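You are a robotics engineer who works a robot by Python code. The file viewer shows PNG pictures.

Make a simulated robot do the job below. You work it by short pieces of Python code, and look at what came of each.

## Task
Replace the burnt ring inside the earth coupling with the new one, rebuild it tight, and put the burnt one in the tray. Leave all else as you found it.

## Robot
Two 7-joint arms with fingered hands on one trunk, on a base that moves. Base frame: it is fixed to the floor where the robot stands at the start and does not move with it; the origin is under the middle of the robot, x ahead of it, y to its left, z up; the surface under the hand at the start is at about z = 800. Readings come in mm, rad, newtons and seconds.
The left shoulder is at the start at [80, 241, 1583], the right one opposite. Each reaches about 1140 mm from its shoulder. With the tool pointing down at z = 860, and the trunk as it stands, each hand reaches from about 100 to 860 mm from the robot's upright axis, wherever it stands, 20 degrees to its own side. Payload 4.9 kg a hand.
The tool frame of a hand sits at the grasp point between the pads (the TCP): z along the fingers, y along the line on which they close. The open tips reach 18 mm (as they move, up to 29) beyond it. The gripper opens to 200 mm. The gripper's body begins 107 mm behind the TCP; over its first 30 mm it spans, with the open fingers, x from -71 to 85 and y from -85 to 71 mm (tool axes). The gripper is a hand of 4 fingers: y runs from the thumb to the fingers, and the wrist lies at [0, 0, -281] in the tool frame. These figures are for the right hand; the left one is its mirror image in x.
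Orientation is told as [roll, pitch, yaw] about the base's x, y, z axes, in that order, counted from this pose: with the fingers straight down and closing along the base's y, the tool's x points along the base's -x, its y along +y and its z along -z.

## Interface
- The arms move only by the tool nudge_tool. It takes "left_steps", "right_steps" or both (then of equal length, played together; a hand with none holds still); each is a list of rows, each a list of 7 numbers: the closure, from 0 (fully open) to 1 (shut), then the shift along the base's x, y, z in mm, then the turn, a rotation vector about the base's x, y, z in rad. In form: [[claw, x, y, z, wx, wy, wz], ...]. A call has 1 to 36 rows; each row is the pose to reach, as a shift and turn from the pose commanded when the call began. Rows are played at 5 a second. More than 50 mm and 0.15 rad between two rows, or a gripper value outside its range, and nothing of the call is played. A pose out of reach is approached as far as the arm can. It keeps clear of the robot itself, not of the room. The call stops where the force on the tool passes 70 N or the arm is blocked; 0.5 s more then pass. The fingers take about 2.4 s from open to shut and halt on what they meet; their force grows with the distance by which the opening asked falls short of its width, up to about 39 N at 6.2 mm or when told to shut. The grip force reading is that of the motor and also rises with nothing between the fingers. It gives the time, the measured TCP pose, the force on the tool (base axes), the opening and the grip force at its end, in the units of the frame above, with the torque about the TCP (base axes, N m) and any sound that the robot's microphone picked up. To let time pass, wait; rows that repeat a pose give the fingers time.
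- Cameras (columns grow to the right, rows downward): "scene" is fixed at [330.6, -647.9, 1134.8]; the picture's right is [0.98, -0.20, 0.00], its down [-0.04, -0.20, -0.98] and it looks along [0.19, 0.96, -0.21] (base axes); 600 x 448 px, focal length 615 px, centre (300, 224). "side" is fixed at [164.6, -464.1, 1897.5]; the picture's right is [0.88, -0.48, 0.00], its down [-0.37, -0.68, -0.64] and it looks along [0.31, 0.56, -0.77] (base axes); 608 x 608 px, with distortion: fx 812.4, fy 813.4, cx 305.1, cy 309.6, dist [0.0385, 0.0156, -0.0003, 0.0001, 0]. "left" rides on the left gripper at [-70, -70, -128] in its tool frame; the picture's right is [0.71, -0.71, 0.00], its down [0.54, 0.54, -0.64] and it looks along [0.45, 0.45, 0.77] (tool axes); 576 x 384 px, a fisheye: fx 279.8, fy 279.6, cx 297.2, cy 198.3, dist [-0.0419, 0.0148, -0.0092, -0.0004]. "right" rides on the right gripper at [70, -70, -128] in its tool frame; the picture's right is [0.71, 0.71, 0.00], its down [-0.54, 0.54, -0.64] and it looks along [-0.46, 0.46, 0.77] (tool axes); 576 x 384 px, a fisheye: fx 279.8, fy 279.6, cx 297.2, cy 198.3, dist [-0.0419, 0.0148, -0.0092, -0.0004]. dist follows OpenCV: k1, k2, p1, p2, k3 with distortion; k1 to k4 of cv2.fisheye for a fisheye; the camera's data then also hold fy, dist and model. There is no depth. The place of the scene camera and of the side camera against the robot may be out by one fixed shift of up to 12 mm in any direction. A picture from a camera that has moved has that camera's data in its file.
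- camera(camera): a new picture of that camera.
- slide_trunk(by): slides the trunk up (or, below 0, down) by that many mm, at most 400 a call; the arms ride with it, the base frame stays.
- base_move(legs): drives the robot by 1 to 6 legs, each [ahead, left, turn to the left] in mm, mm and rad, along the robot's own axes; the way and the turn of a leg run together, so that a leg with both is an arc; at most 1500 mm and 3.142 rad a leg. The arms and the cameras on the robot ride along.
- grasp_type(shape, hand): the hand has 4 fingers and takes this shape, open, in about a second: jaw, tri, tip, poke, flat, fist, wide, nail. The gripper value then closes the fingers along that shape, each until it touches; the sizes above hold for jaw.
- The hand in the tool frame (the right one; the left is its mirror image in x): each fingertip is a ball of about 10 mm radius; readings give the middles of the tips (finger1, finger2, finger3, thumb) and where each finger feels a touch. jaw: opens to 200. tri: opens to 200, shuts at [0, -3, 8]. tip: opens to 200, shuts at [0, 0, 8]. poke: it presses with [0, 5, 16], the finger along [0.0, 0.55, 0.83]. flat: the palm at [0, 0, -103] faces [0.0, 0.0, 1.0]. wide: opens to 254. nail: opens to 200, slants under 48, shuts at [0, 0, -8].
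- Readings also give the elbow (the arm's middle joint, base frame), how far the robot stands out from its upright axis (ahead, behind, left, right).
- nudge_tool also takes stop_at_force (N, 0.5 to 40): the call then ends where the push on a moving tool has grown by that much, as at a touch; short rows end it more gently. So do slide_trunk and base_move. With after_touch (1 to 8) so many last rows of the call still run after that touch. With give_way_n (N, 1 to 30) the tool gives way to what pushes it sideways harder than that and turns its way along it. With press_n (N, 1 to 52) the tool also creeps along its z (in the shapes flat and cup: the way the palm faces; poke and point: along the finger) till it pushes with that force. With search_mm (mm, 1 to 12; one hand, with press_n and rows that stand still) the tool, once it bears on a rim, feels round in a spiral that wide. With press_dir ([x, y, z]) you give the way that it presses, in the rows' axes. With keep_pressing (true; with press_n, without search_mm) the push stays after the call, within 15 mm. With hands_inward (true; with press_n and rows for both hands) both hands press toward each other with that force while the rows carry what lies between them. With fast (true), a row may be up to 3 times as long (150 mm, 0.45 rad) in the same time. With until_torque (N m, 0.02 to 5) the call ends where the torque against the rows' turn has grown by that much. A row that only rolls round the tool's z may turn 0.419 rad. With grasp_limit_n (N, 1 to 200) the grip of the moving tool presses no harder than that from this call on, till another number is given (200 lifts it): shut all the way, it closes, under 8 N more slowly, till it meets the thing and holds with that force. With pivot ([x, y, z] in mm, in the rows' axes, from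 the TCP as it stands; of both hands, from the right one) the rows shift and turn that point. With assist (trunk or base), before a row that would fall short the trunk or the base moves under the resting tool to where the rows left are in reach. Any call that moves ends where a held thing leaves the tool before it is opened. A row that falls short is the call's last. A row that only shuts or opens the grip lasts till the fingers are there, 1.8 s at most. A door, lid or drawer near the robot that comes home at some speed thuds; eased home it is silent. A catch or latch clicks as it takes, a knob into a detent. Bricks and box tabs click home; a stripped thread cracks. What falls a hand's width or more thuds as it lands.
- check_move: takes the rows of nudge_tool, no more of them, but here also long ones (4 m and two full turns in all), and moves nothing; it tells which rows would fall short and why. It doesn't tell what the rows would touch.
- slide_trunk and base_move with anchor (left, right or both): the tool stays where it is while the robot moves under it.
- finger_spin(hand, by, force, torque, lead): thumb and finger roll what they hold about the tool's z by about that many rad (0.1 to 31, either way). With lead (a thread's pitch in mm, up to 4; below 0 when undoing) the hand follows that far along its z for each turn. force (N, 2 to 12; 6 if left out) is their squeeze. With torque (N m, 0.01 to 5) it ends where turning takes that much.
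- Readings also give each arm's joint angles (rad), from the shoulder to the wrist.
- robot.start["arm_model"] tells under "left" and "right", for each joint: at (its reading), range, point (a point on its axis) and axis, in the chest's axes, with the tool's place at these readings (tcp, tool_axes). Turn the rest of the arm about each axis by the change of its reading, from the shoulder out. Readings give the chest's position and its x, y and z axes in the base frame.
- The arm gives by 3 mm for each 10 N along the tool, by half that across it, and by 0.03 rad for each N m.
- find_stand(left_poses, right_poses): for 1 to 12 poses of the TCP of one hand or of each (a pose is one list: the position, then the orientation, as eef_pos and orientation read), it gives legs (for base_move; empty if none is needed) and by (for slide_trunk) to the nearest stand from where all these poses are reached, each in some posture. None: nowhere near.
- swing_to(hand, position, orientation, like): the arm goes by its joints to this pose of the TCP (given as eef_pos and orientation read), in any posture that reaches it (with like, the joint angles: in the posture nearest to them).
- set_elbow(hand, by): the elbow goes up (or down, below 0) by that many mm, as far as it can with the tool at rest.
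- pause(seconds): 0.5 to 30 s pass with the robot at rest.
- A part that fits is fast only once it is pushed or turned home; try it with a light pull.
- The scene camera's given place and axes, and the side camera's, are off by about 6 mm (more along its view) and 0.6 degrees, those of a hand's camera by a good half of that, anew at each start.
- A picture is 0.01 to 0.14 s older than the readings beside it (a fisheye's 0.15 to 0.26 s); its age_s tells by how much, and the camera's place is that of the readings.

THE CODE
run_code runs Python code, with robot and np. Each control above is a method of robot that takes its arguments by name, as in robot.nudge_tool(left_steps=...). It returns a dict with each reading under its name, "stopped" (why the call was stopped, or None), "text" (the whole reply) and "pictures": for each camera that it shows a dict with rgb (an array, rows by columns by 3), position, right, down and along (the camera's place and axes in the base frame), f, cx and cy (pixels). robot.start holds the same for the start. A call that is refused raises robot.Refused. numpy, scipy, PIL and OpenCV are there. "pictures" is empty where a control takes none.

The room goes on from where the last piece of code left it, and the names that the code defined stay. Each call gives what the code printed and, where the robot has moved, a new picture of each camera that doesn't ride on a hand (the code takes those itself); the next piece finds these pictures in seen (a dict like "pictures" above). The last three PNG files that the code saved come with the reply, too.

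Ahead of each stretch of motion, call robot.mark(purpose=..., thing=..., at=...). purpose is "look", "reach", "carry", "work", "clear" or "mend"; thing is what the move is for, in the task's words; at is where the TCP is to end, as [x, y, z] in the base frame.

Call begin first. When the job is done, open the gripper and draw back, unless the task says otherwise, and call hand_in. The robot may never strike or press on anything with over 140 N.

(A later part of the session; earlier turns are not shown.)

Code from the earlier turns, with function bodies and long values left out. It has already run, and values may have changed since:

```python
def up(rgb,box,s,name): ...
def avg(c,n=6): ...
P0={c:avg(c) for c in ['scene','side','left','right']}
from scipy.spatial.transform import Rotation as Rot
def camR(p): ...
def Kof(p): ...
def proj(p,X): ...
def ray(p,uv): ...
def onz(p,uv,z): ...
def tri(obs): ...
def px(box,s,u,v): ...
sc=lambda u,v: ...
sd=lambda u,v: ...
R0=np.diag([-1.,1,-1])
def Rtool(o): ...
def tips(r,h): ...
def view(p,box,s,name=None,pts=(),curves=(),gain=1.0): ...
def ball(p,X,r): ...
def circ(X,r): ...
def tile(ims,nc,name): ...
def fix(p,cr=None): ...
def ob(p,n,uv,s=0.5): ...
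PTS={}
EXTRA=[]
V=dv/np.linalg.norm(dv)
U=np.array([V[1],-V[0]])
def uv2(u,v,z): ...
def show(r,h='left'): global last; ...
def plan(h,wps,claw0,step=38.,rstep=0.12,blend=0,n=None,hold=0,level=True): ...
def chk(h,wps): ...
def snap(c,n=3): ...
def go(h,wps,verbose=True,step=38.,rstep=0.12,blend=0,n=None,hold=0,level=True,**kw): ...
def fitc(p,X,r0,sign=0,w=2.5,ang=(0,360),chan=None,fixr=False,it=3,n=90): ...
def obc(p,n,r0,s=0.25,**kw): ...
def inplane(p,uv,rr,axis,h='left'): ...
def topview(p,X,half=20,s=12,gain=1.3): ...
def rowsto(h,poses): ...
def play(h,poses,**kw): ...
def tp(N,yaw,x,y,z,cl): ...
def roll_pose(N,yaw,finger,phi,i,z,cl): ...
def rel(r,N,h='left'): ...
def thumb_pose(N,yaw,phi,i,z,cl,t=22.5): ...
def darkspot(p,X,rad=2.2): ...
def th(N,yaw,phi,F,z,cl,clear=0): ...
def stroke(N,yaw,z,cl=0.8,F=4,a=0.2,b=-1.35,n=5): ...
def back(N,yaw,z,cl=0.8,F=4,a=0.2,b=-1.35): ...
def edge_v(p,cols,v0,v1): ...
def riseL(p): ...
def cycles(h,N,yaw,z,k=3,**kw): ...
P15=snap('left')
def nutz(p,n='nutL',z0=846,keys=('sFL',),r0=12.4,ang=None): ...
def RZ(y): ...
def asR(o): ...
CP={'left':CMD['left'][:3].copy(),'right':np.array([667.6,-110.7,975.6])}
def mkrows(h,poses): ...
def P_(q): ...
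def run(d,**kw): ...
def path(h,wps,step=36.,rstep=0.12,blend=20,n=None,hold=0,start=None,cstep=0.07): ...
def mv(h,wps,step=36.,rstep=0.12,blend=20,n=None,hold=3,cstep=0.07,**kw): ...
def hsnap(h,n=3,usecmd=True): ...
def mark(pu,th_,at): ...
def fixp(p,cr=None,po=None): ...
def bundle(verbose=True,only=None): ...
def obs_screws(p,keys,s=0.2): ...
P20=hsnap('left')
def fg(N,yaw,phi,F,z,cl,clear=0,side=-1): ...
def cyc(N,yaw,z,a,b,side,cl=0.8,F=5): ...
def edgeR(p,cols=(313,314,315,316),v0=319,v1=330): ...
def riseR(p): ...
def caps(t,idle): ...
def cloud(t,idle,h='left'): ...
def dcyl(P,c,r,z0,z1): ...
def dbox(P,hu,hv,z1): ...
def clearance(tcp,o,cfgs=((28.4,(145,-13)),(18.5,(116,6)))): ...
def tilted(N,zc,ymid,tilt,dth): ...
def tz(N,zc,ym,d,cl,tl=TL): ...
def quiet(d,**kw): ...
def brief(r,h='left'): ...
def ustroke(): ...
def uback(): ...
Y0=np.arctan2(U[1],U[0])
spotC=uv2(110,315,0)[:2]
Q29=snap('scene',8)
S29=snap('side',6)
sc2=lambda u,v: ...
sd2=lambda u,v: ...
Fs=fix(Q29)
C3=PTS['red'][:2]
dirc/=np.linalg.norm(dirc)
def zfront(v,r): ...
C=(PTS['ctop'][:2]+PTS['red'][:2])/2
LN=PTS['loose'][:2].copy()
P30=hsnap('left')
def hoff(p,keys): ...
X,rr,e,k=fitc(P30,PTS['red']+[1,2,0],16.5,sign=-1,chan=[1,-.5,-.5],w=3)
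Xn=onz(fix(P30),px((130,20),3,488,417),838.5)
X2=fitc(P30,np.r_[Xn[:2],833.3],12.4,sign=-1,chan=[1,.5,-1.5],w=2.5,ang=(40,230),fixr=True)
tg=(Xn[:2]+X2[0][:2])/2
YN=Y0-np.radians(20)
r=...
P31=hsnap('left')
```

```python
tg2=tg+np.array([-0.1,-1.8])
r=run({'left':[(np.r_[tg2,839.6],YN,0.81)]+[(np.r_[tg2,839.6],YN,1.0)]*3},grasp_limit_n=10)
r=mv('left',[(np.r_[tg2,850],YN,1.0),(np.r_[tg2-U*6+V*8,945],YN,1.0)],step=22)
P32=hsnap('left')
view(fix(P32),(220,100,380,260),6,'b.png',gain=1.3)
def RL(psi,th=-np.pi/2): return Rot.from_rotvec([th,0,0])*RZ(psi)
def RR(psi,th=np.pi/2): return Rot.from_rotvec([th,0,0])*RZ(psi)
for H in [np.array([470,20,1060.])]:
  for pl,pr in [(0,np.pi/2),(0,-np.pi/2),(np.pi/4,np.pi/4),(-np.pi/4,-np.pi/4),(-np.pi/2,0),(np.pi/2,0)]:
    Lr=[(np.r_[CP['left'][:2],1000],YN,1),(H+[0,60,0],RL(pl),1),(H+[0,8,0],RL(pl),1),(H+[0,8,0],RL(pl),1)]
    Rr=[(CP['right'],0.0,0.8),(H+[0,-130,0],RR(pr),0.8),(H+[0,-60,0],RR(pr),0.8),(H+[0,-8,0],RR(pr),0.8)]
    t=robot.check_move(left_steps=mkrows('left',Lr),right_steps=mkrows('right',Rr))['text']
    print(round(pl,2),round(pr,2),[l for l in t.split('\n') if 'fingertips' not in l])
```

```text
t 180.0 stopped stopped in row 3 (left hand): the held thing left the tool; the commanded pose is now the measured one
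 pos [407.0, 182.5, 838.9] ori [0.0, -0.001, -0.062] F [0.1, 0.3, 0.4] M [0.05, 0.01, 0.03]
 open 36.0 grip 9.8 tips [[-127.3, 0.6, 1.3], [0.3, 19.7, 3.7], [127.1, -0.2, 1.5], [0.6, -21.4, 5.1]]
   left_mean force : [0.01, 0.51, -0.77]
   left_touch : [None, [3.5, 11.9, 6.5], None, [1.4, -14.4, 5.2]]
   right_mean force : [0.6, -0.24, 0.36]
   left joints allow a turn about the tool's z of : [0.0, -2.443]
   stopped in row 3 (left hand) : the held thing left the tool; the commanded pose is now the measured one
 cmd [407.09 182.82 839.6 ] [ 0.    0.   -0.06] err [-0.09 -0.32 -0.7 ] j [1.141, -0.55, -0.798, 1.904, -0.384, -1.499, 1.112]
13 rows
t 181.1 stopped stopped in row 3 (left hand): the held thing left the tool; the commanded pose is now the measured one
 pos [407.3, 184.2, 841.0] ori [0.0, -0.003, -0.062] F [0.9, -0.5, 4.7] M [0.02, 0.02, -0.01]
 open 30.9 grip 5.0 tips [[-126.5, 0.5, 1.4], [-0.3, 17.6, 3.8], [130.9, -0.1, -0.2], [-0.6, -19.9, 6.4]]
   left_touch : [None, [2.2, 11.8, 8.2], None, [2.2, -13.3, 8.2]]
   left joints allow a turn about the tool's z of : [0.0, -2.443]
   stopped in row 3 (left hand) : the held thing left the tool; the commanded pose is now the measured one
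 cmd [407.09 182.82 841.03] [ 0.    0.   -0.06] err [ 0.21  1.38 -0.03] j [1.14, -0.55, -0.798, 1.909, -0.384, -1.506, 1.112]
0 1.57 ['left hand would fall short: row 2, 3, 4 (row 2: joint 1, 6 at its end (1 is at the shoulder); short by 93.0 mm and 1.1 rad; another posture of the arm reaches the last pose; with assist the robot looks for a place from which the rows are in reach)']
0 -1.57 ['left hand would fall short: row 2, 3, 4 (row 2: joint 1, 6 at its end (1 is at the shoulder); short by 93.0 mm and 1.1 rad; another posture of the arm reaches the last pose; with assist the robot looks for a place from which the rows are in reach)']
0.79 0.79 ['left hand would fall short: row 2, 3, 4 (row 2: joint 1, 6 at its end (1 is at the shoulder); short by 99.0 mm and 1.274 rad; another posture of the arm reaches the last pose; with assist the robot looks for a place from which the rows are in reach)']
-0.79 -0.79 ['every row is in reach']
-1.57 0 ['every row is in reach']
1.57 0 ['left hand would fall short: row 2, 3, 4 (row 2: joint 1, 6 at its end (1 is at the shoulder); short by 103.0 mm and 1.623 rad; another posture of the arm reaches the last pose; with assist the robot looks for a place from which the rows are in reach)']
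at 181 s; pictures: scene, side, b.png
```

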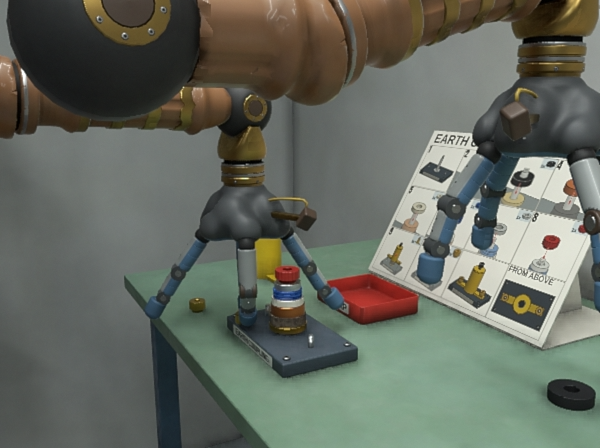

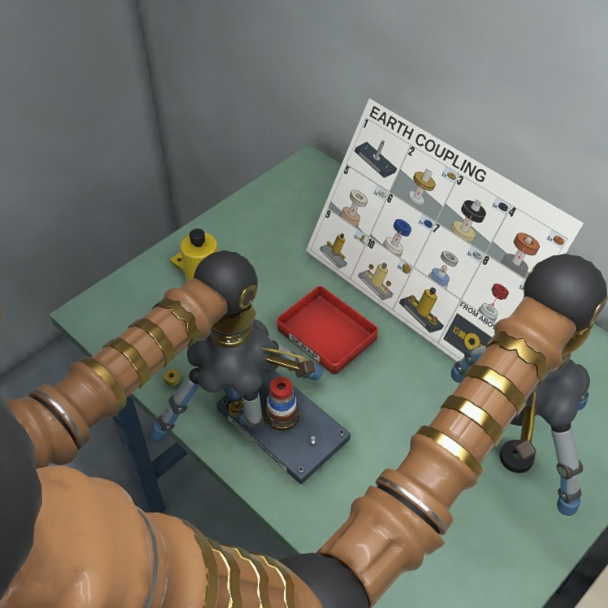

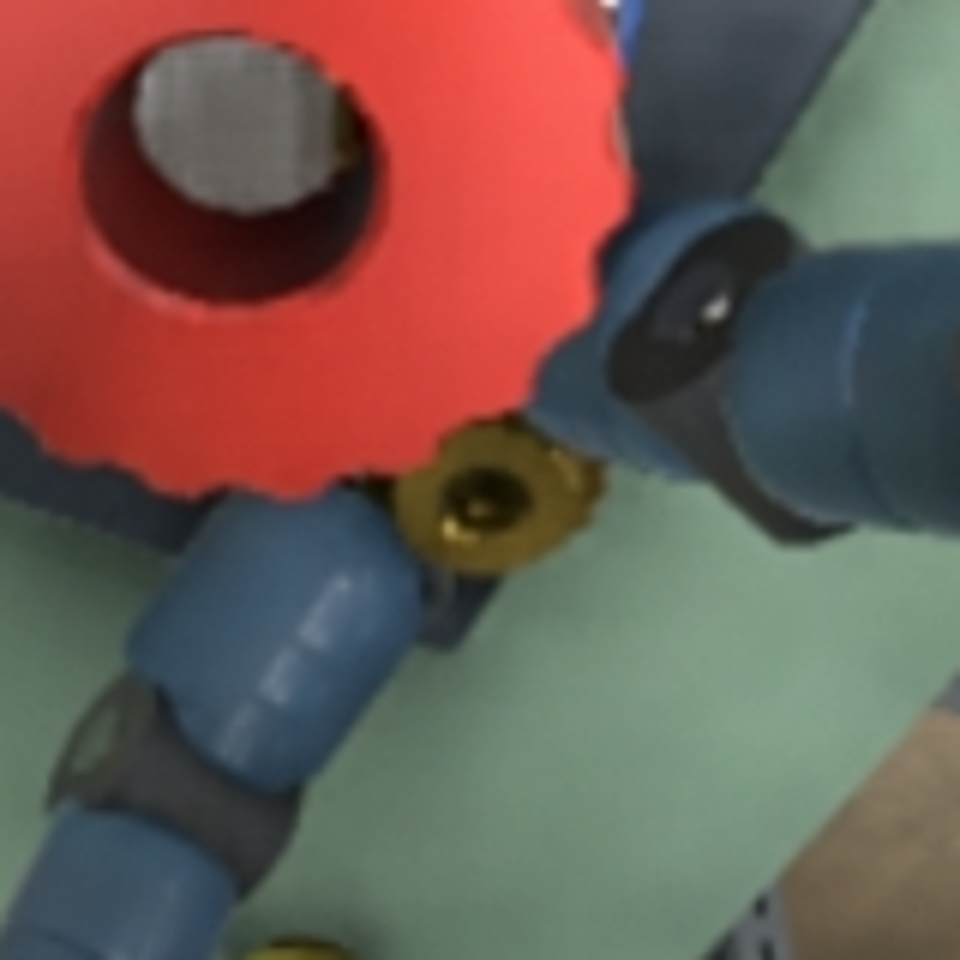

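```python
def intool(p,uv,zt,h='left'):
    """point of the picture at tool height zt, in the tool frame"""
    q=dict(p); Rt=np.array([[.7071,-.7071,0],[.5417,.5417,-.6428],[.4545,.4545,.766]]) if h=='left' else np.array([[.7071,.7071,0],[-.5417,.5417,-.6428],[-.4545,.4545,.766]])
    q['right'],q['down'],q['along']=Rt; q['position']=np.array([-70. if h=='left' else 70.,-70,-128])
    return onz(fix(q),uv,zt)
print('now',intool(P32,px((220,100),6,485,497),841-837.5))
print('before',intool(P31,px((200,60),5,497,628),838.5-837.5))
print('nutR in grip',intool(P20,px((130,20),3,497,487),849-845.2), 'nutL in grip',intool(P15,px((220,110),4,303,297),850.3-847.4))
print(hoff(P31,['sFL','sNL']))
view(fix(snap('scene',6)),(225,285,275,335),18,'a.png',gain=1.5)
view(fix(snap('side',6)),(210,380,280,440),14,'b.png',gain=1.5)
```

```text
now [ 1.01 -3.21  3.5 ]
before [ 0.49 -2.53  1.  ]
nutR in grip [-1.11 -1.18  3.8 ] nutL in grip [-0.61 -0.71  2.9 ]
[('sFL', [0.1, -1.7], -66), ('sNL', [0.87, -1.51], -42)]
[-0.49  1.6 ]
at 181 s; pictures: a.png, b.png
```

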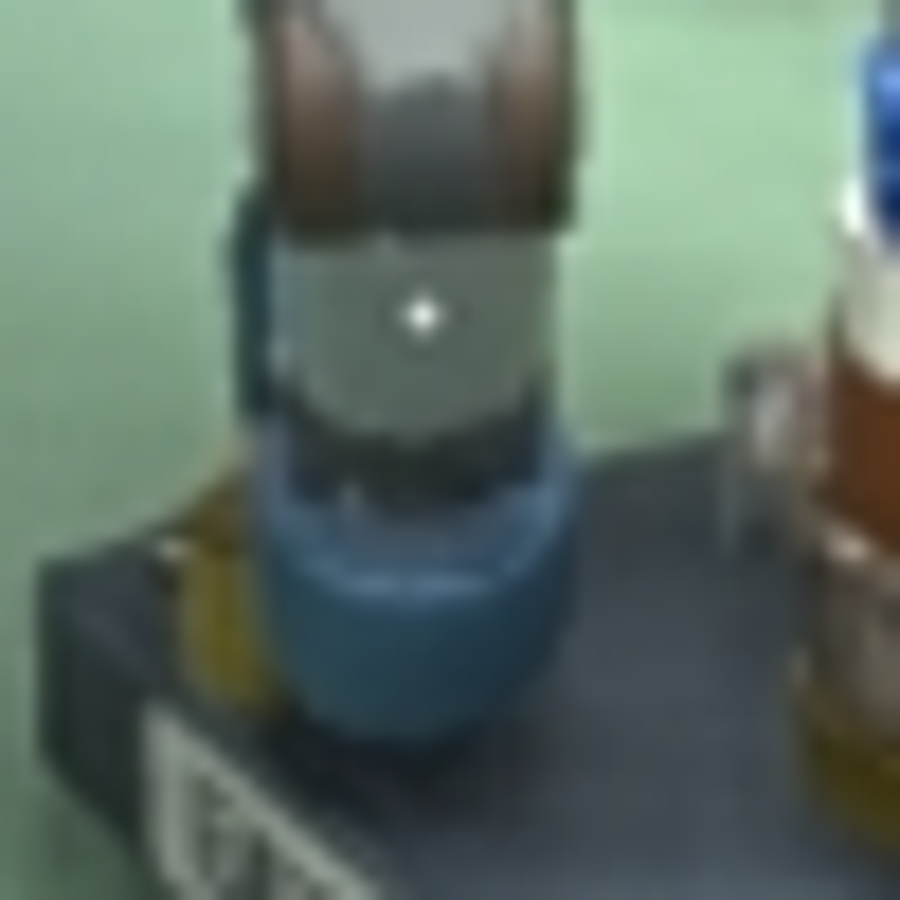

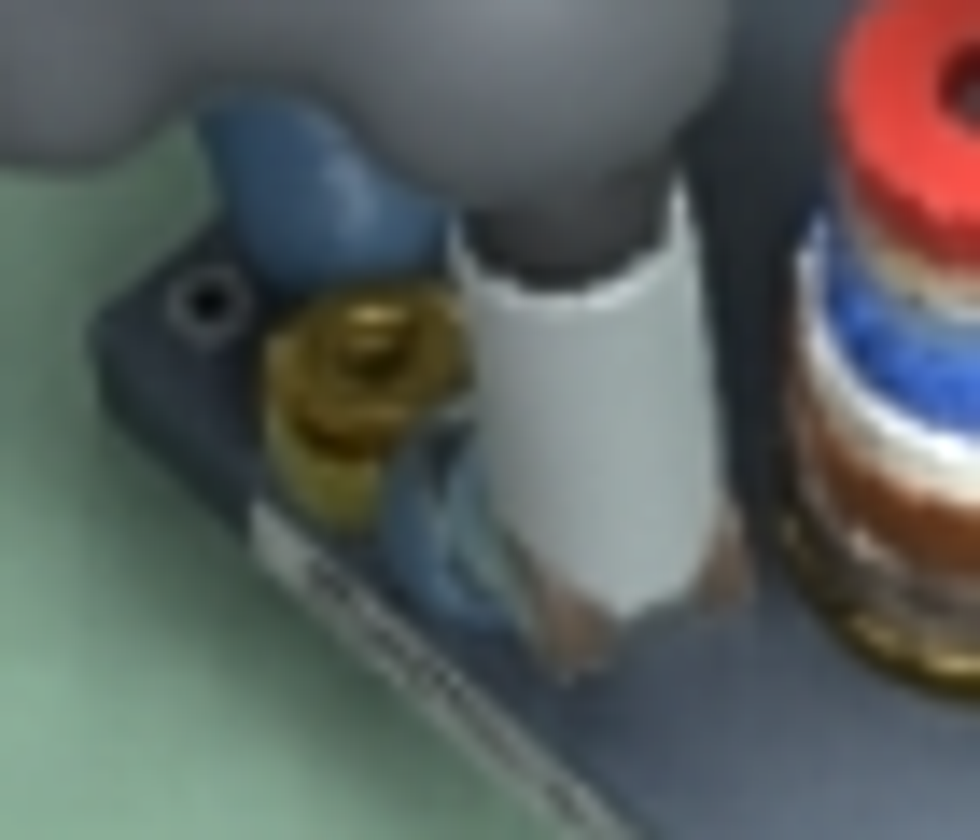

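```python
CP['left']=np.array([407.2,183.3,841.2])
tg3=np.array([404.0,182.6])
r=run({'left':[(CP['left'].copy(),YN,0.82),(np.r_[tg3,840.5],YN,0.82)]+[(np.r_[tg3,839.2],YN,0.82)]*3})
r=run({'left':[(np.r_[tg3,839.2],YN,1.0)]*8},grasp_limit_n=5)
P33=hsnap('left')
print('now',intool(P33,px((220,100),6,485,497),2.5))
view(fix(P33),(220,100,380,260),6,'b.png',gain=1.3)
view(fix(snap('scene',6)),(225,285,275,335),18,'a.png',gain=1.5)
```

```text
t 183.6 stopped None
 pos [403.0, 181.7, 839.5] ori [0.0, -0.001, -0.062] F [-0.5, 0.6, -0.4] M [0.02, -0.01, -0.01]
 open 35.8 grip 0.1 tips [[-138.4, 0.3, -6.9], [-0.6, 26.9, 8.0], [143.2, 0.4, -10.8], [0.6, -27.8, 8.7]]
   left_mean force : [-0.07, -0.15, 0.71]
   left_touch : [None, [-1.7, 25.3, 18.6], None, None]
   right_mean force : [0.34, 0.09, 0.12]
   left joints allow a turn about the tool's z of : [0.0, -2.443]
 cmd [404.  182.6 839.2] [ 0.    0.   -0.06] err [-1.  -0.9  0.3] j [1.166, -0.574, -0.796, 1.911, -0.398, -1.489, 1.084]
t 185.7 stopped None
 pos [403.2, 182.0, 839.6] ori [0.0, -0.003, -0.062] F [0.0, -0.3, 4.4] M [-0.01, -0.01, 0.01]
 open 21.1 grip 4.8 tips [[-122.2, -0.7, 3.4], [0.1, 20.0, 8.7], [121.9, -0.7, 2.7], [-0.6, -20.9, 8.0]]
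   left_mean force : [-0.26, 0.29, 2.79]
   left_touch : [None, [0.0, 14.2, 12.4], None, [2.1, -16.4, 10.8]]
   right_mean force : [0.0, -0.02, 0.13]
   left joints allow a turn about the tool's z of : [0.0, -2.443]
 cmd [404.  182.6 839.2] [ 0.    0.   -0.06] err [-0.8 -0.6  0.4] j [1.166, -0.572, -0.796, 1.911, -0.398, -1.489, 1.086]
now [ 0.46 -3.72  2.5 ]
at 186 s; pictures: scene, side, b.png, a.png
```

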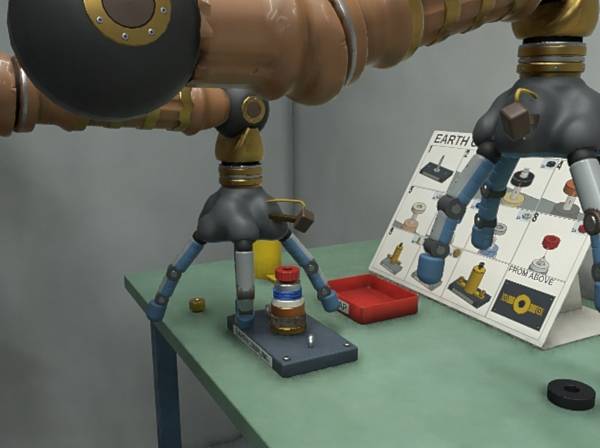

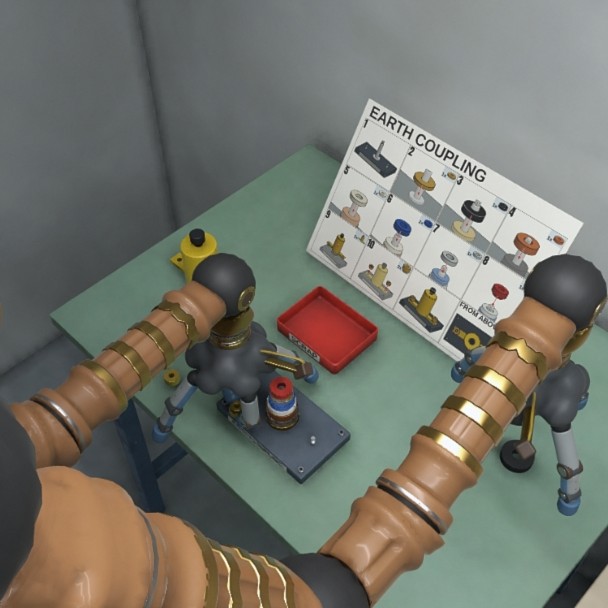

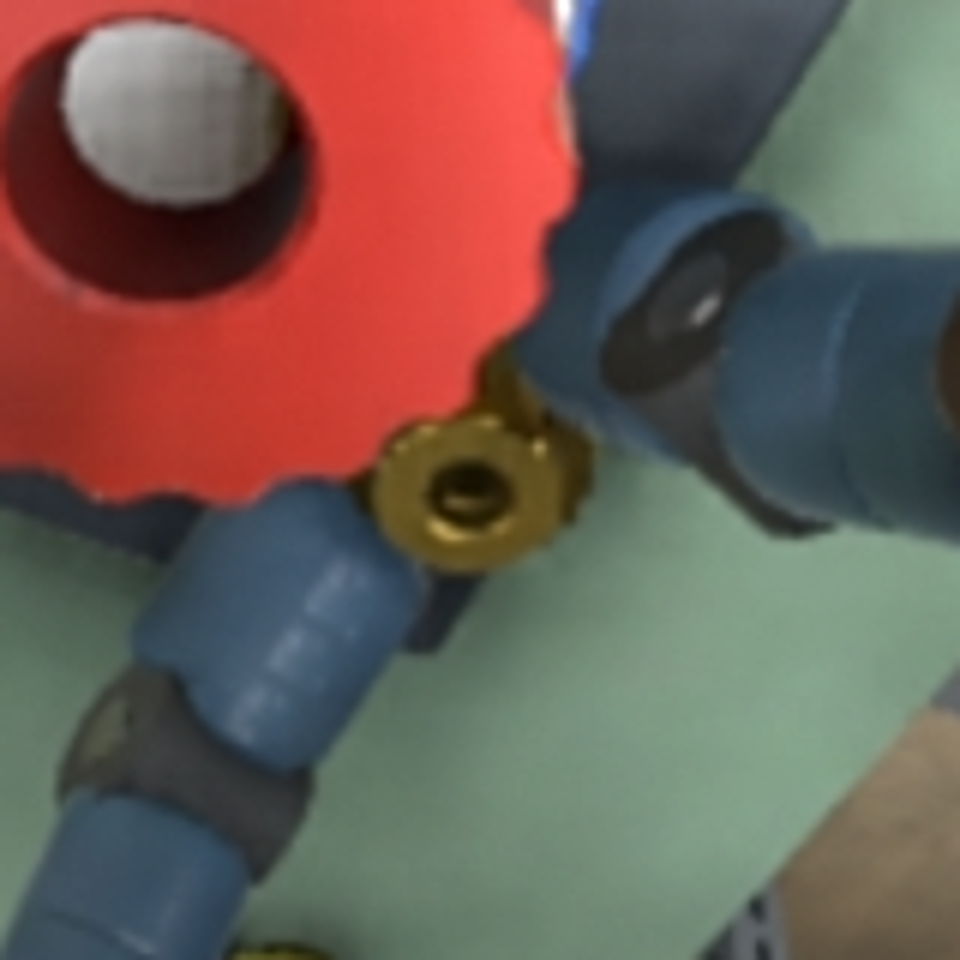

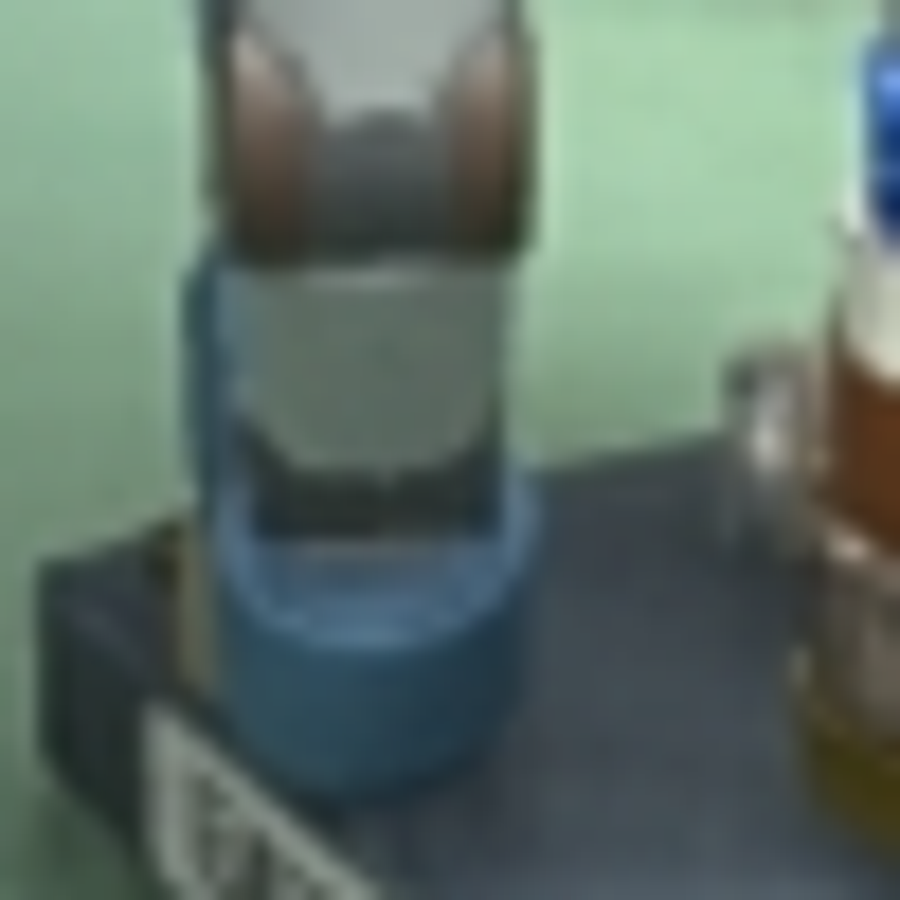

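```python
r=run({'left':[(np.r_[tg3,839.6],YN,1.0)]*2+[(np.r_[tg3,z],YN,1.0) for z in (842,848,856,866,866)]},grasp_limit_n=9)
P34=hsnap('left')
view(fix(P34),(220,100,380,260),6,'b.png',gain=1.3)
view(fix(snap('scene',6)),(225,265,275,335),14,'a.png',gain=1.5)
view(fix(snap('side',6)),(210,370,280,440),14,'c.png',gain=1.5)
```

```text
t 187.3 stopped None
 pos [403.4, 181.8, 866.3] ori [0.0, -0.003, -0.062] F [0.6, -0.3, 0.2] M [-0.04, -0.01, -0.02]
 open 21.9 grip 7.5 tips [[-115.4, 0.2, 5.9], [0.1, 20.0, 8.7], [115.8, -0.3, 6.0], [-0.6, -20.9, 8.0]]
   left_touch : [None, [-0.2, 12.2, 7.7], None, [1.0, -12.6, 7.6]]
   left joints allow a turn about the tool's z of : [0.0, -2.618]
 cmd [404.  182.6 866. ] [ 0.    0.   -0.06] err [-0.6 -0.8  0.3] j [1.159, -0.583, -0.81, 1.977, -0.408, -1.546, 1.079]
at 187 s; pictures: scene, side, b.png, a.png, c.png
```

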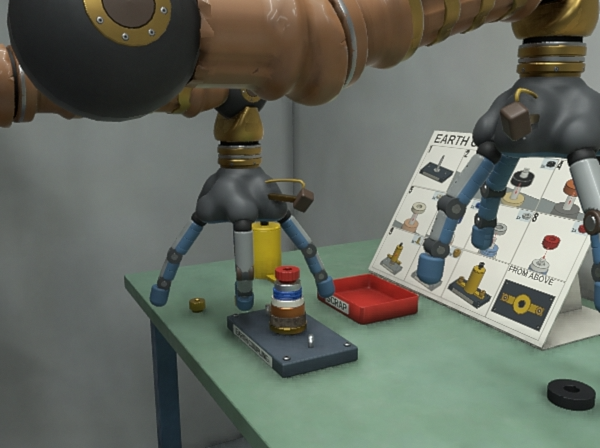

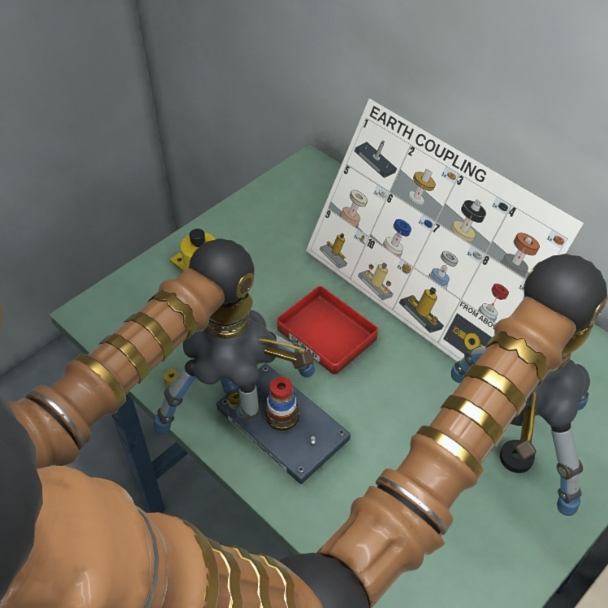

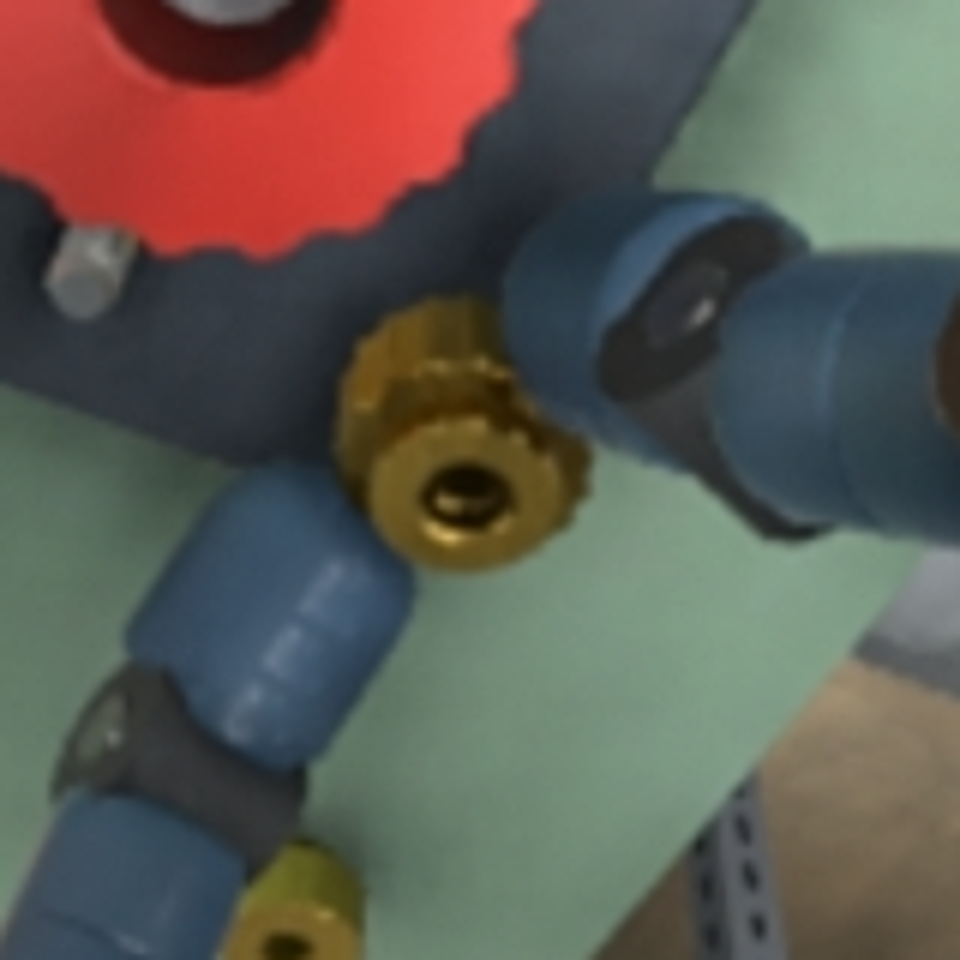

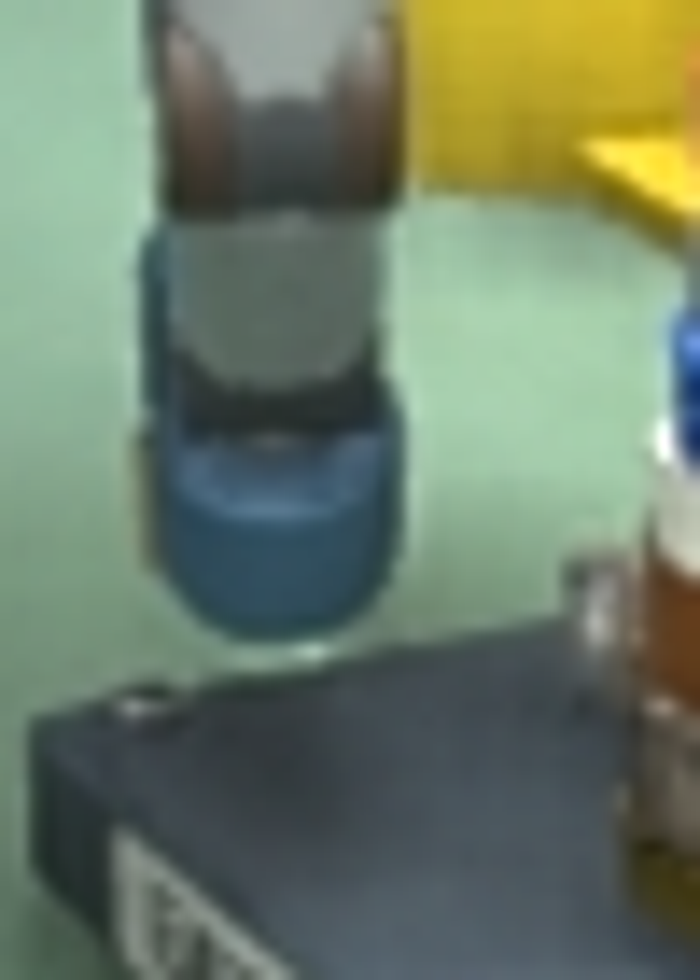

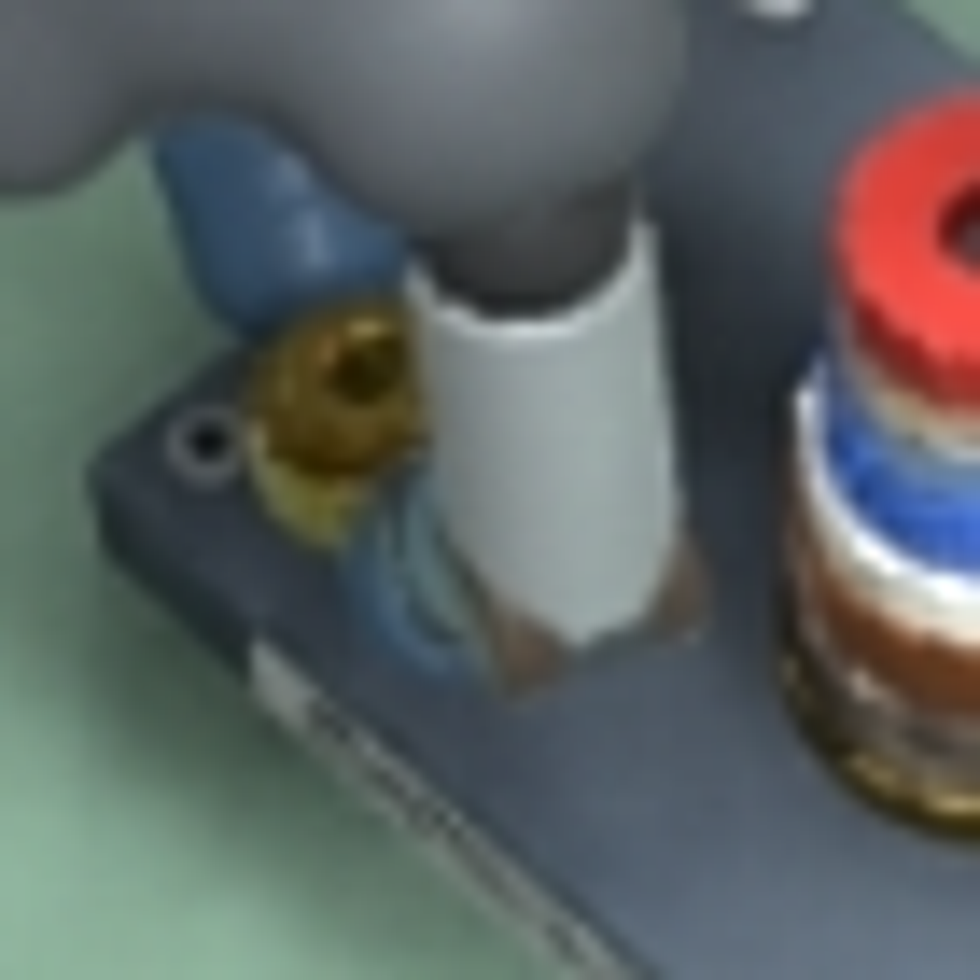

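```python
def clr(poses,h='left',t=19,idle=(116,6)):
    m=[]
    for p,o,c in map(P_,poses):
        P,rad=cloud(t,idle,h); ex=np.array([[0,0,-z] for z in (150,200,250,281)]); P=np.vstack([P,ex]); rad=np.r_[rad,[60,50,55,60]]
        P=p+P@(asR(o).as_matrix()@R0).T
        u=(P[:,:2]-C)@U; v=(P[:,:2]-C)@V; card=np.where((v>-200-rad)&(v<245+rad),((288-u)*0.873+(P[:,2]-803)*0.488),999)
        m.append([(d-rad).min() for d in (np.minimum(dcyl(P,C,25,820,860),dcyl(P,C,20,860,908)),dcyl(P,spotC,31,800,920),dbox(P,54,94,820),P[:,2]-800,card)])
    return np.min(m,0)
H=np.array([490,15,1025.]); pl=pr=-np.pi/4
Lw=[(np.r_[CP['left'][:2],975],YN,1.0),(np.array([440,120,1025.]),RL(pl*0.6,-np.pi/5),1.0),(H+[0,12,0],RL(pl),1.0)]
Lp=path('left',Lw,blend=30,hold=0)
Rp=path('right',[(H+[60,-110,15],RR(pr*0.5,np.pi/4),0.4),(H+[0,-55,0],RR(pr),0.76)],blend=30,n=len(Lp))
print(len(Lp),clr(Lp),clr(Rp,'right',60,(145,-13)))
print(robot.check_move(left_steps=mkrows('left',Lp),right_steps=mkrows('right',Rp))['text'])
def dhands(a,b,ta,tb,ia=(116,6),ib=(145,-13)):
    A,ra=cloud(ta,ia,'left');B,rb=cloud(tb,ib,'right'); A=a[0]+A@(asR(a[1]).as_matrix()@R0).T; B=b[0]+B@(asR(b[1]).as_matrix()@R0).T
    return (np.linalg.norm(A[:,None]-B[None],axis=2)-ra[:,None]-rb[None]).min()
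print([round(dhands(a,b,19,10+100*(1-b[2]))) for a,b in zip(Lp,Rp)])
```

```text
20 [ 21.85 110.18  35.43  55.43 212.4 ] [157.08 466.55 153.38 110.97 213.24]
left hand would fall short: row 10, 11, 12, 13, 14, 15, 16, 17, 18, 19, 20 (row 10: joint 1, 6 at its end (1 is at the shoulder); short by 5.0 mm and 0.052 rad; another posture of the arm reaches the last pose; with assist the robot looks for a place from which the rows are in reach)
left fingertips at the last pose, as now bent (base frame): [[572.0, 21.0, 1106.0], [504.0, 19.0, 1010.0], [408.0, 20.0, 942.0], [475.0, 19.0, 1039.0]]
right fingertips at the last pose, as now bent (base frame): [[412.0, -34.0, 1103.0], [566.0, -33.0, 1103.0], [566.0, -33.0, 949.0], [412.0, -34.0, 949.0]]
[185, 181, 178, 178, 178, 171, 155, 140, 125, 110, 95, 83, 73, 66, 61, 60, 62, 55, 44, 41]
at 187 s; pictures: scene, side
```

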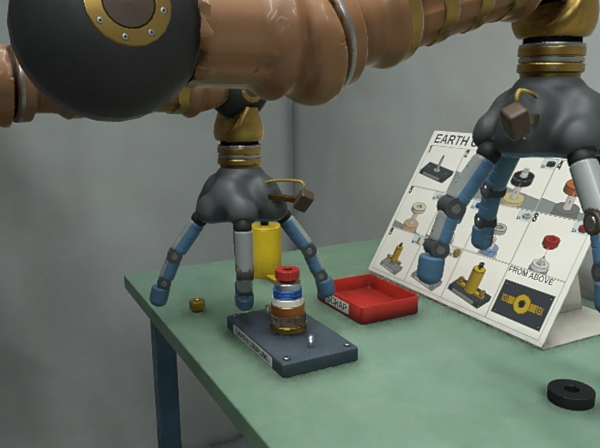

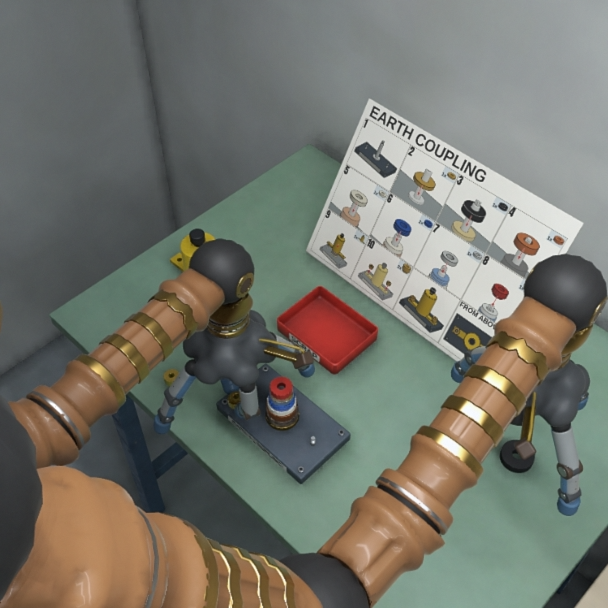

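```python
cands={}
for zH in (1000,1025):
 for xH in (490,540):
  for z1,mid in [(935,(450,150,975)),(935,(490,130,985)),(950,(470,110,1000))]:
    H=np.array([xH,15,zH],float)
    Lw=[(np.r_[CP['left'][:2],z1],RL(YN,-0.08),1.0),(np.array(mid,float),RL(pl*0.5,-0.6),1.0),(H+[0,12,0],RL(pl),1.0)]
    Lp=path('left',Lw,blend=25)
    t=robot.check_move(left_steps=mkrows('left',Lp))['text'].split('\n')[0]
    cands[(zH,xH,z1,mid)]=Lp; print(zH,xH,z1,mid,len(Lp),clr(Lp),t[:130])
```

```text
1000 490 935 (450, 150, 975) 18 [ 22.24  96.01  35.31  55.31 212.49] every row is in reach
1000 490 935 (490, 130, 985) 18 [ 22.24  96.01  35.31  55.31 212.49] every row is in reach
1000 490 950 (470, 110, 1000) 19 [ 22.05  96.01  35.05  55.05 212.34] every row is in reach
1000 540 935 (450, 150, 975) 18 [ 22.24 105.76  35.31  55.31 177.93] every row is in reach
1000 540 935 (490, 130, 985) 18 [ 22.24 106.26  35.31  55.31 177.93] every row is in reach
1000 540 950 (470, 110, 1000) 19 [ 22.05 106.26  35.05  55.05 177.93] every row is in reach
1025 490 935 (450, 150, 975) 18 [ 22.24 110.18  35.31  55.31 212.49] every row is in reach
1025 490 935 (490, 130, 985) 18 [ 22.24 110.18  35.31  55.31 212.49] every row is in reach
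1025 490 950 (470, 110, 1000) 19 [ 22.05 110.18  35.05  55.05 212.34] every row is in reach
1025 540 935 (450, 150, 975) 18 [ 22.24 119.63  35.31  55.31 190.13] every row is in reach
1025 540 935 (490, 130, 985) 18 [ 22.24 119.63  35.31  55.31 190.13] every row is in reach
1025 540 950 (470, 110, 1000) 19 [ 22.05 119.63  35.05  55.05 190.13] every row is in reach
at 187 s; pictures: scene, side
```

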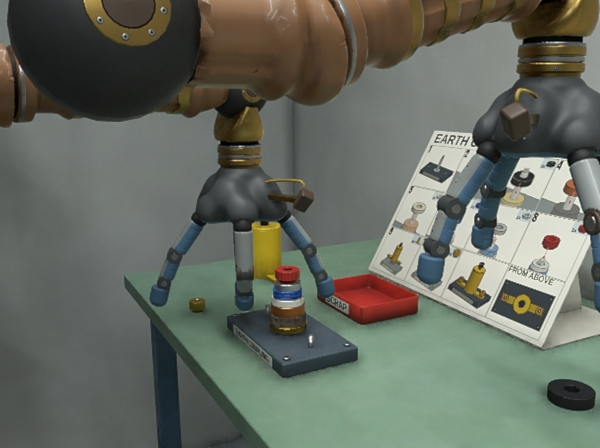

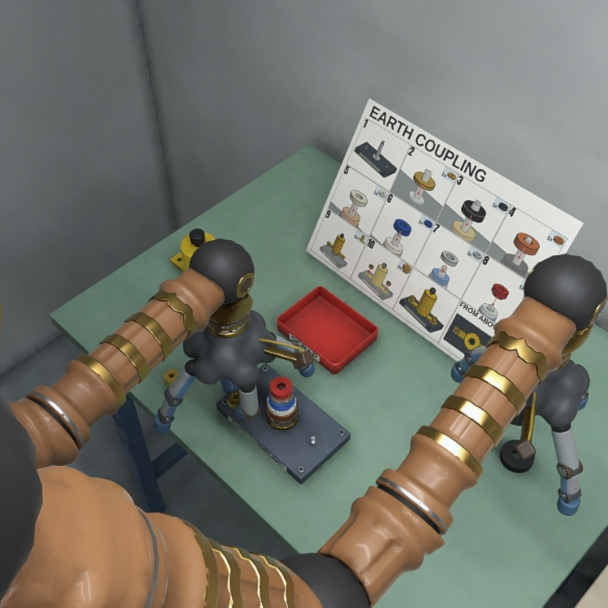

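```python
H=np.array([540,15,1000.]); Lp=cands[(1000,540,935,(450,150,975))]
mark('mend','fallen thumb nut: pass it to the right hand to turn it over',H)
r=show(robot.grasp_type(shape='tip',hand='right'),'right')
Rp=path('right',[(H+[60,-110,15],RR(pr*0.5,np.pi/4),0.4),(H+[0,-55,0],RR(pr),0.76)],blend=30,n=len(Lp))
print(clr(Rp,'right',60,(145,-13)),min(dhands(a,b,19,10+100*(1-b[2])) for a,b in zip(Lp,Rp)))
t=robot.check_move(left_steps=mkrows('left',Lp),right_steps=mkrows('right',Rp))['text']; print(t)
if t.startswith('every'):
    r=run({'left':Lp+[Lp[-1]]*4,'right':Rp+[Rp[-1]]*4})
    PL=hsnap('left');PR=hsnap('right'); RH=r
    view(fix(PL),(130,20,530,330),3,'a.png',pts=list(tips(r,'left'))+list(tips(r,'right')),gain=1.2)
    view(fix(PR),(60,20,460,330),3,'b.png',pts=list(tips(r,'left'))+list(tips(r,'right')),gain=1.2)
    print(robot.check_move(right_steps=mkrows('right',[(H+[0,-20,0],RR(pr),0.76),(H+[0,0,0],RR(pr),0.76)]))['text'])
```

```text
t 188.2 stopped None
 pos [667.5, -111.6, 976.4] ori [0.001, 0.001, 0.0] F [0.8, -1.4, -0.7] M [0.02, -0.04, 0.01]
 open 199.9 grip 0.0 tips [[143.2, -0.5, -10.8], [-0.1, 108.9, 7.4], [-142.4, -0.1, -11.3], [0.2, -109.5, 7.8]]
   left_touch : [None, [0.8, 12.0, 7.5], None, [1.7, -13.0, 8.1]]
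[151.21 463.72 143.77  85.97 211.99] 41.17164482853775
every row is in reach
left fingertips at the last pose, as now bent (base frame): [[621.0, 20.0, 1081.0], [553.0, 19.0, 984.0], [459.0, 20.0, 918.0], [525.0, 19.0, 1014.0]]
right fingertips at the last pose, as now bent (base frame): [[438.0, -53.0, 1102.0], [616.0, -33.0, 1078.0], [640.0, -52.0, 900.0], [462.0, -34.0, 924.0]]
t 194.0 stopped None
 pos [539.7, 27.3, 999.5] ori [-1.571, -0.786, 0.009] F [0.1, 0.8, -1.4] M [0.01, -0.01, 0.01]
 open 20.6 grip 8.9 tips [[-115.8, -0.4, 5.8], [0.6, 20.0, 7.1], [115.4, 0.2, 6.0], [0.2, -19.0, 7.6]]
   left_mean force : [-0.02, 0.06, -0.56]
   left_touch : [None, [-0.2, 13.2, 7.9], None, [0.6, -12.9, 7.4]]
   right_mean force : [0.13, -0.09, -0.19]
   left joints allow a turn about the tool's z of : [3.491, -2.443]
   right joints allow a turn about the tool's z of : [4.014, -1.92]
 cmd [ 540.   27. 1000.] [-1.57 -0.79 -0.  ] err [-0.3  0.3 -0.5] j [1.141, 0.126, -1.147, 1.271, 1.684, -1.592, 0.536]
t 194.0 stopped None
 pos [538.8, -40.9, 1001.2] ori [1.568, 0.784, 0.002] F [-0.1, 0.6, -0.5] M [-0.01, 0.01, 0.01]
 open 48.2 grip 0.1 tips [[145.8, -0.2, -12.3], [-0.3, 33.0, 6.8], [-145.6, 0.0, -13.2], [-0.2, -33.9, 8.2]]
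   left_mean force : [-0.02, 0.06, -0.56]
   left_touch : [None, [-0.2, 13.2, 7.9], None, [0.6, -12.9, 7.4]]
   right_mean force : [0.13, -0.09, -0.19]
   left joints allow a turn about the tool's z of : [3.491, -2.443]
   right joints allow a turn about the tool's z of : [4.014, -1.92]
 cmd [ 540.  -40. 1000.] [ 1.57  0.79 -0.  ] err [-1.2 -0.9  1.2] j [0.26, 0.07, -0.094, 1.267, 1.536, -1.737, -1.028]
every row is in reach
right fingertips at the last pose, as now bent (base frame): [[436.0, 0.0, 1105.0], [563.0, 22.0, 1025.0], [643.0, 1.0, 898.0], [515.0, 21.0, 977.0]]
at 194 s; pictures: scene, side, a.png, b.png
```

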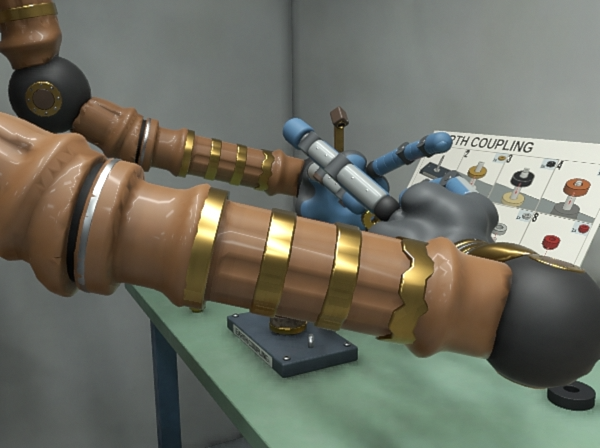

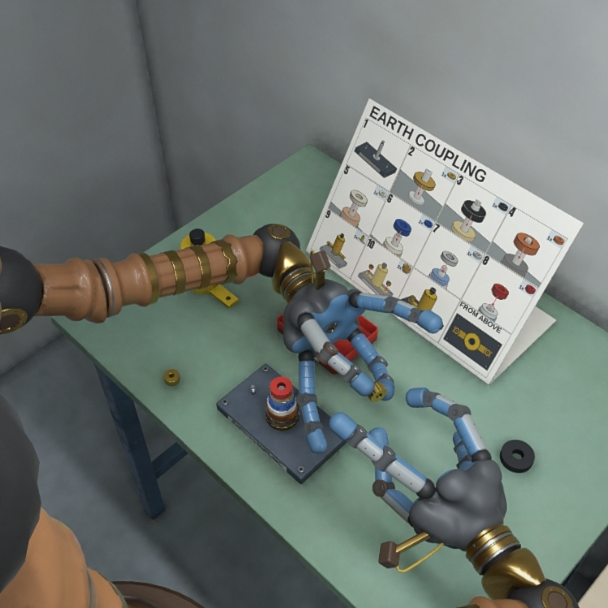

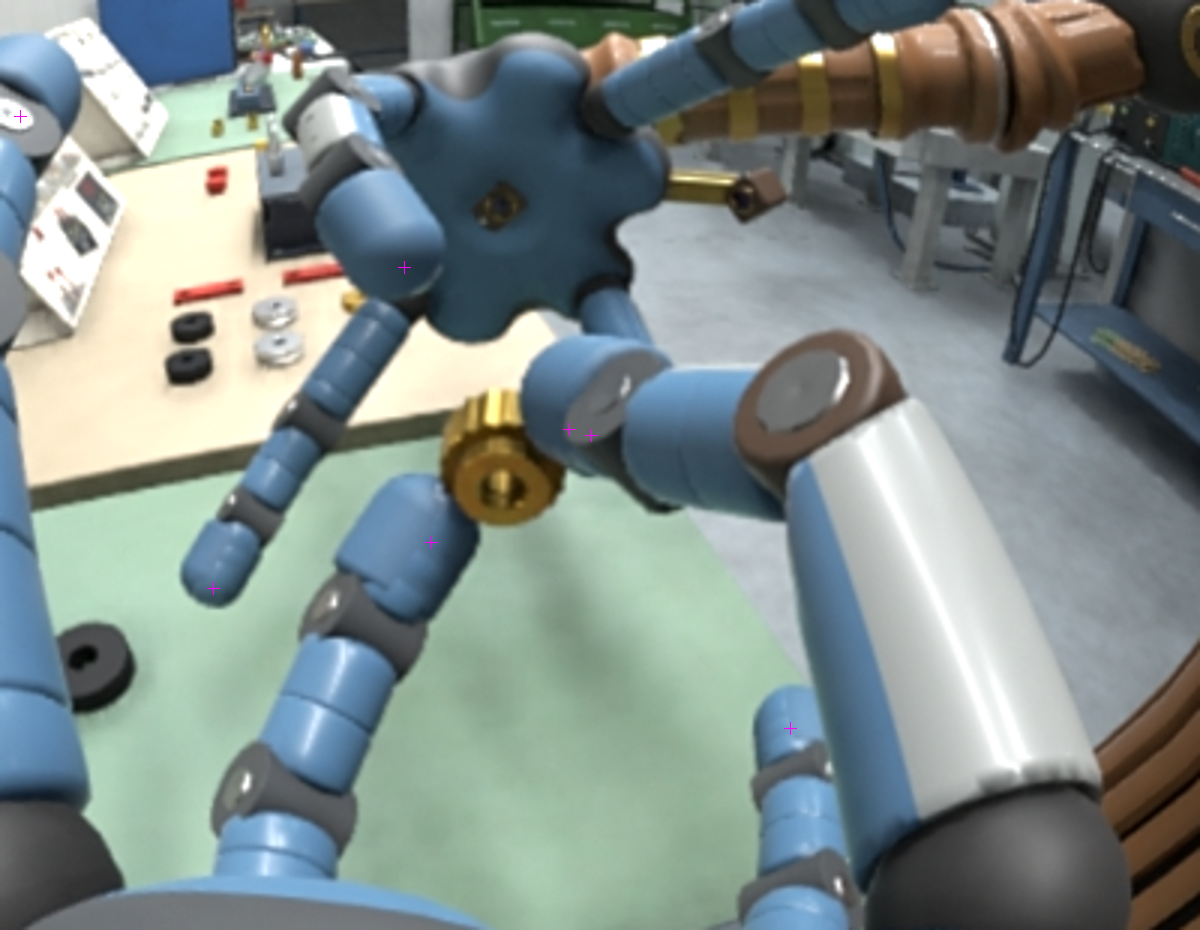

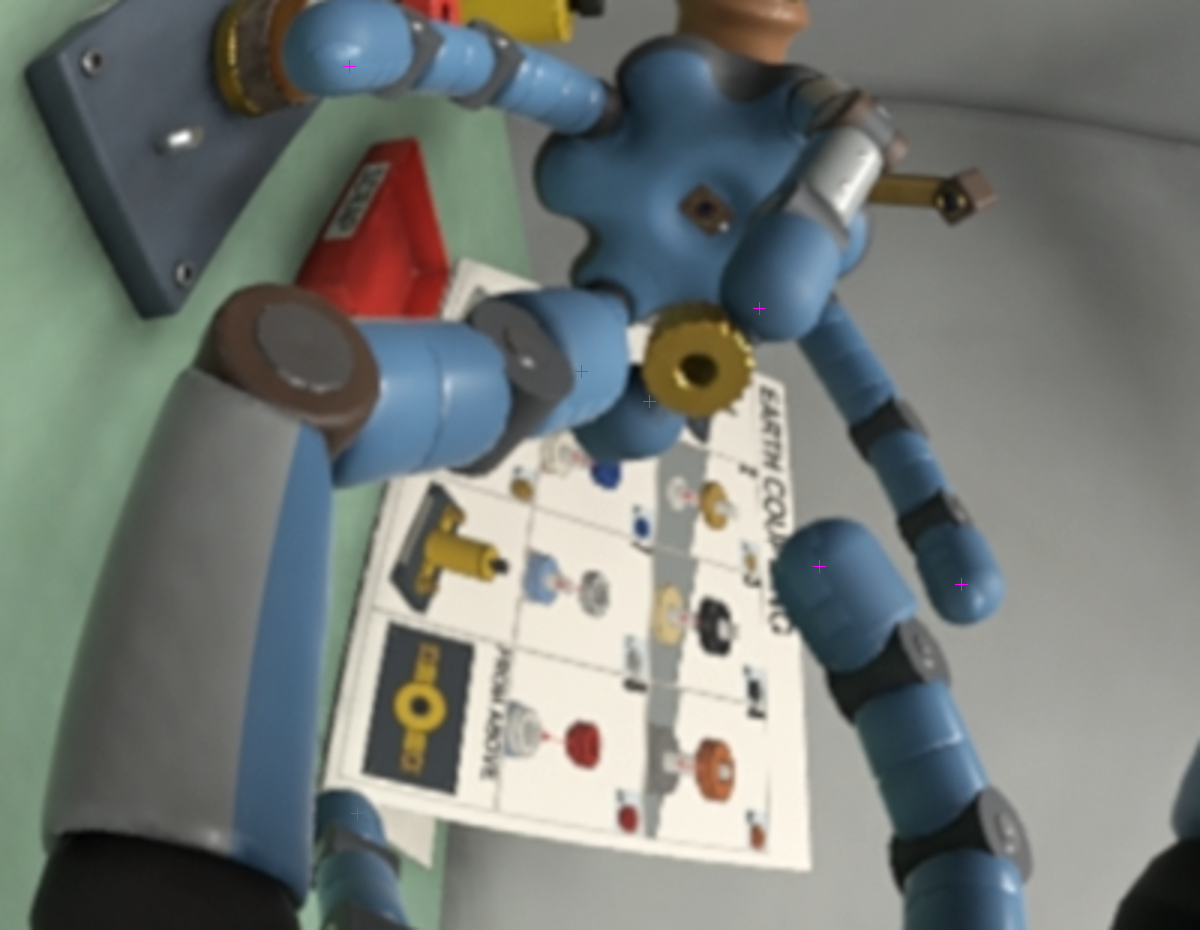

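```python
SH=snap('side',6)
view(fix(PL),(265,140,330,205),14,'a.png',gain=1.1)
view(fix(PR),(262,108,327,173),14,'b.png',gain=1.4)
ims=[view(fix(PR),(75,25,135,125),7,gain=1.4,pts=[PTS[k] for k in ['sNR','sFR','studR']]),view(fix(SH),(355,365,405,415),14,gain=1.4)]
tile(ims,2,'c.png')
for h,p,o in [('left',PL,'right'),('right',PR,'left')]:
    Rt=Rtool(RH[o+'_orientation']); print(h,proj(fix(p),CP[o]+Rt@np.array([0,0,-103.])))
print(px((130,20),3,498,206),px((60,20),3,708,209))
```

```text
left [[295.9   92.65]]
right [[295.84  92.63]]
[295.67  88.33] [295.67  89.33]
at 194 s; pictures: a.png, b.png, c.png
```

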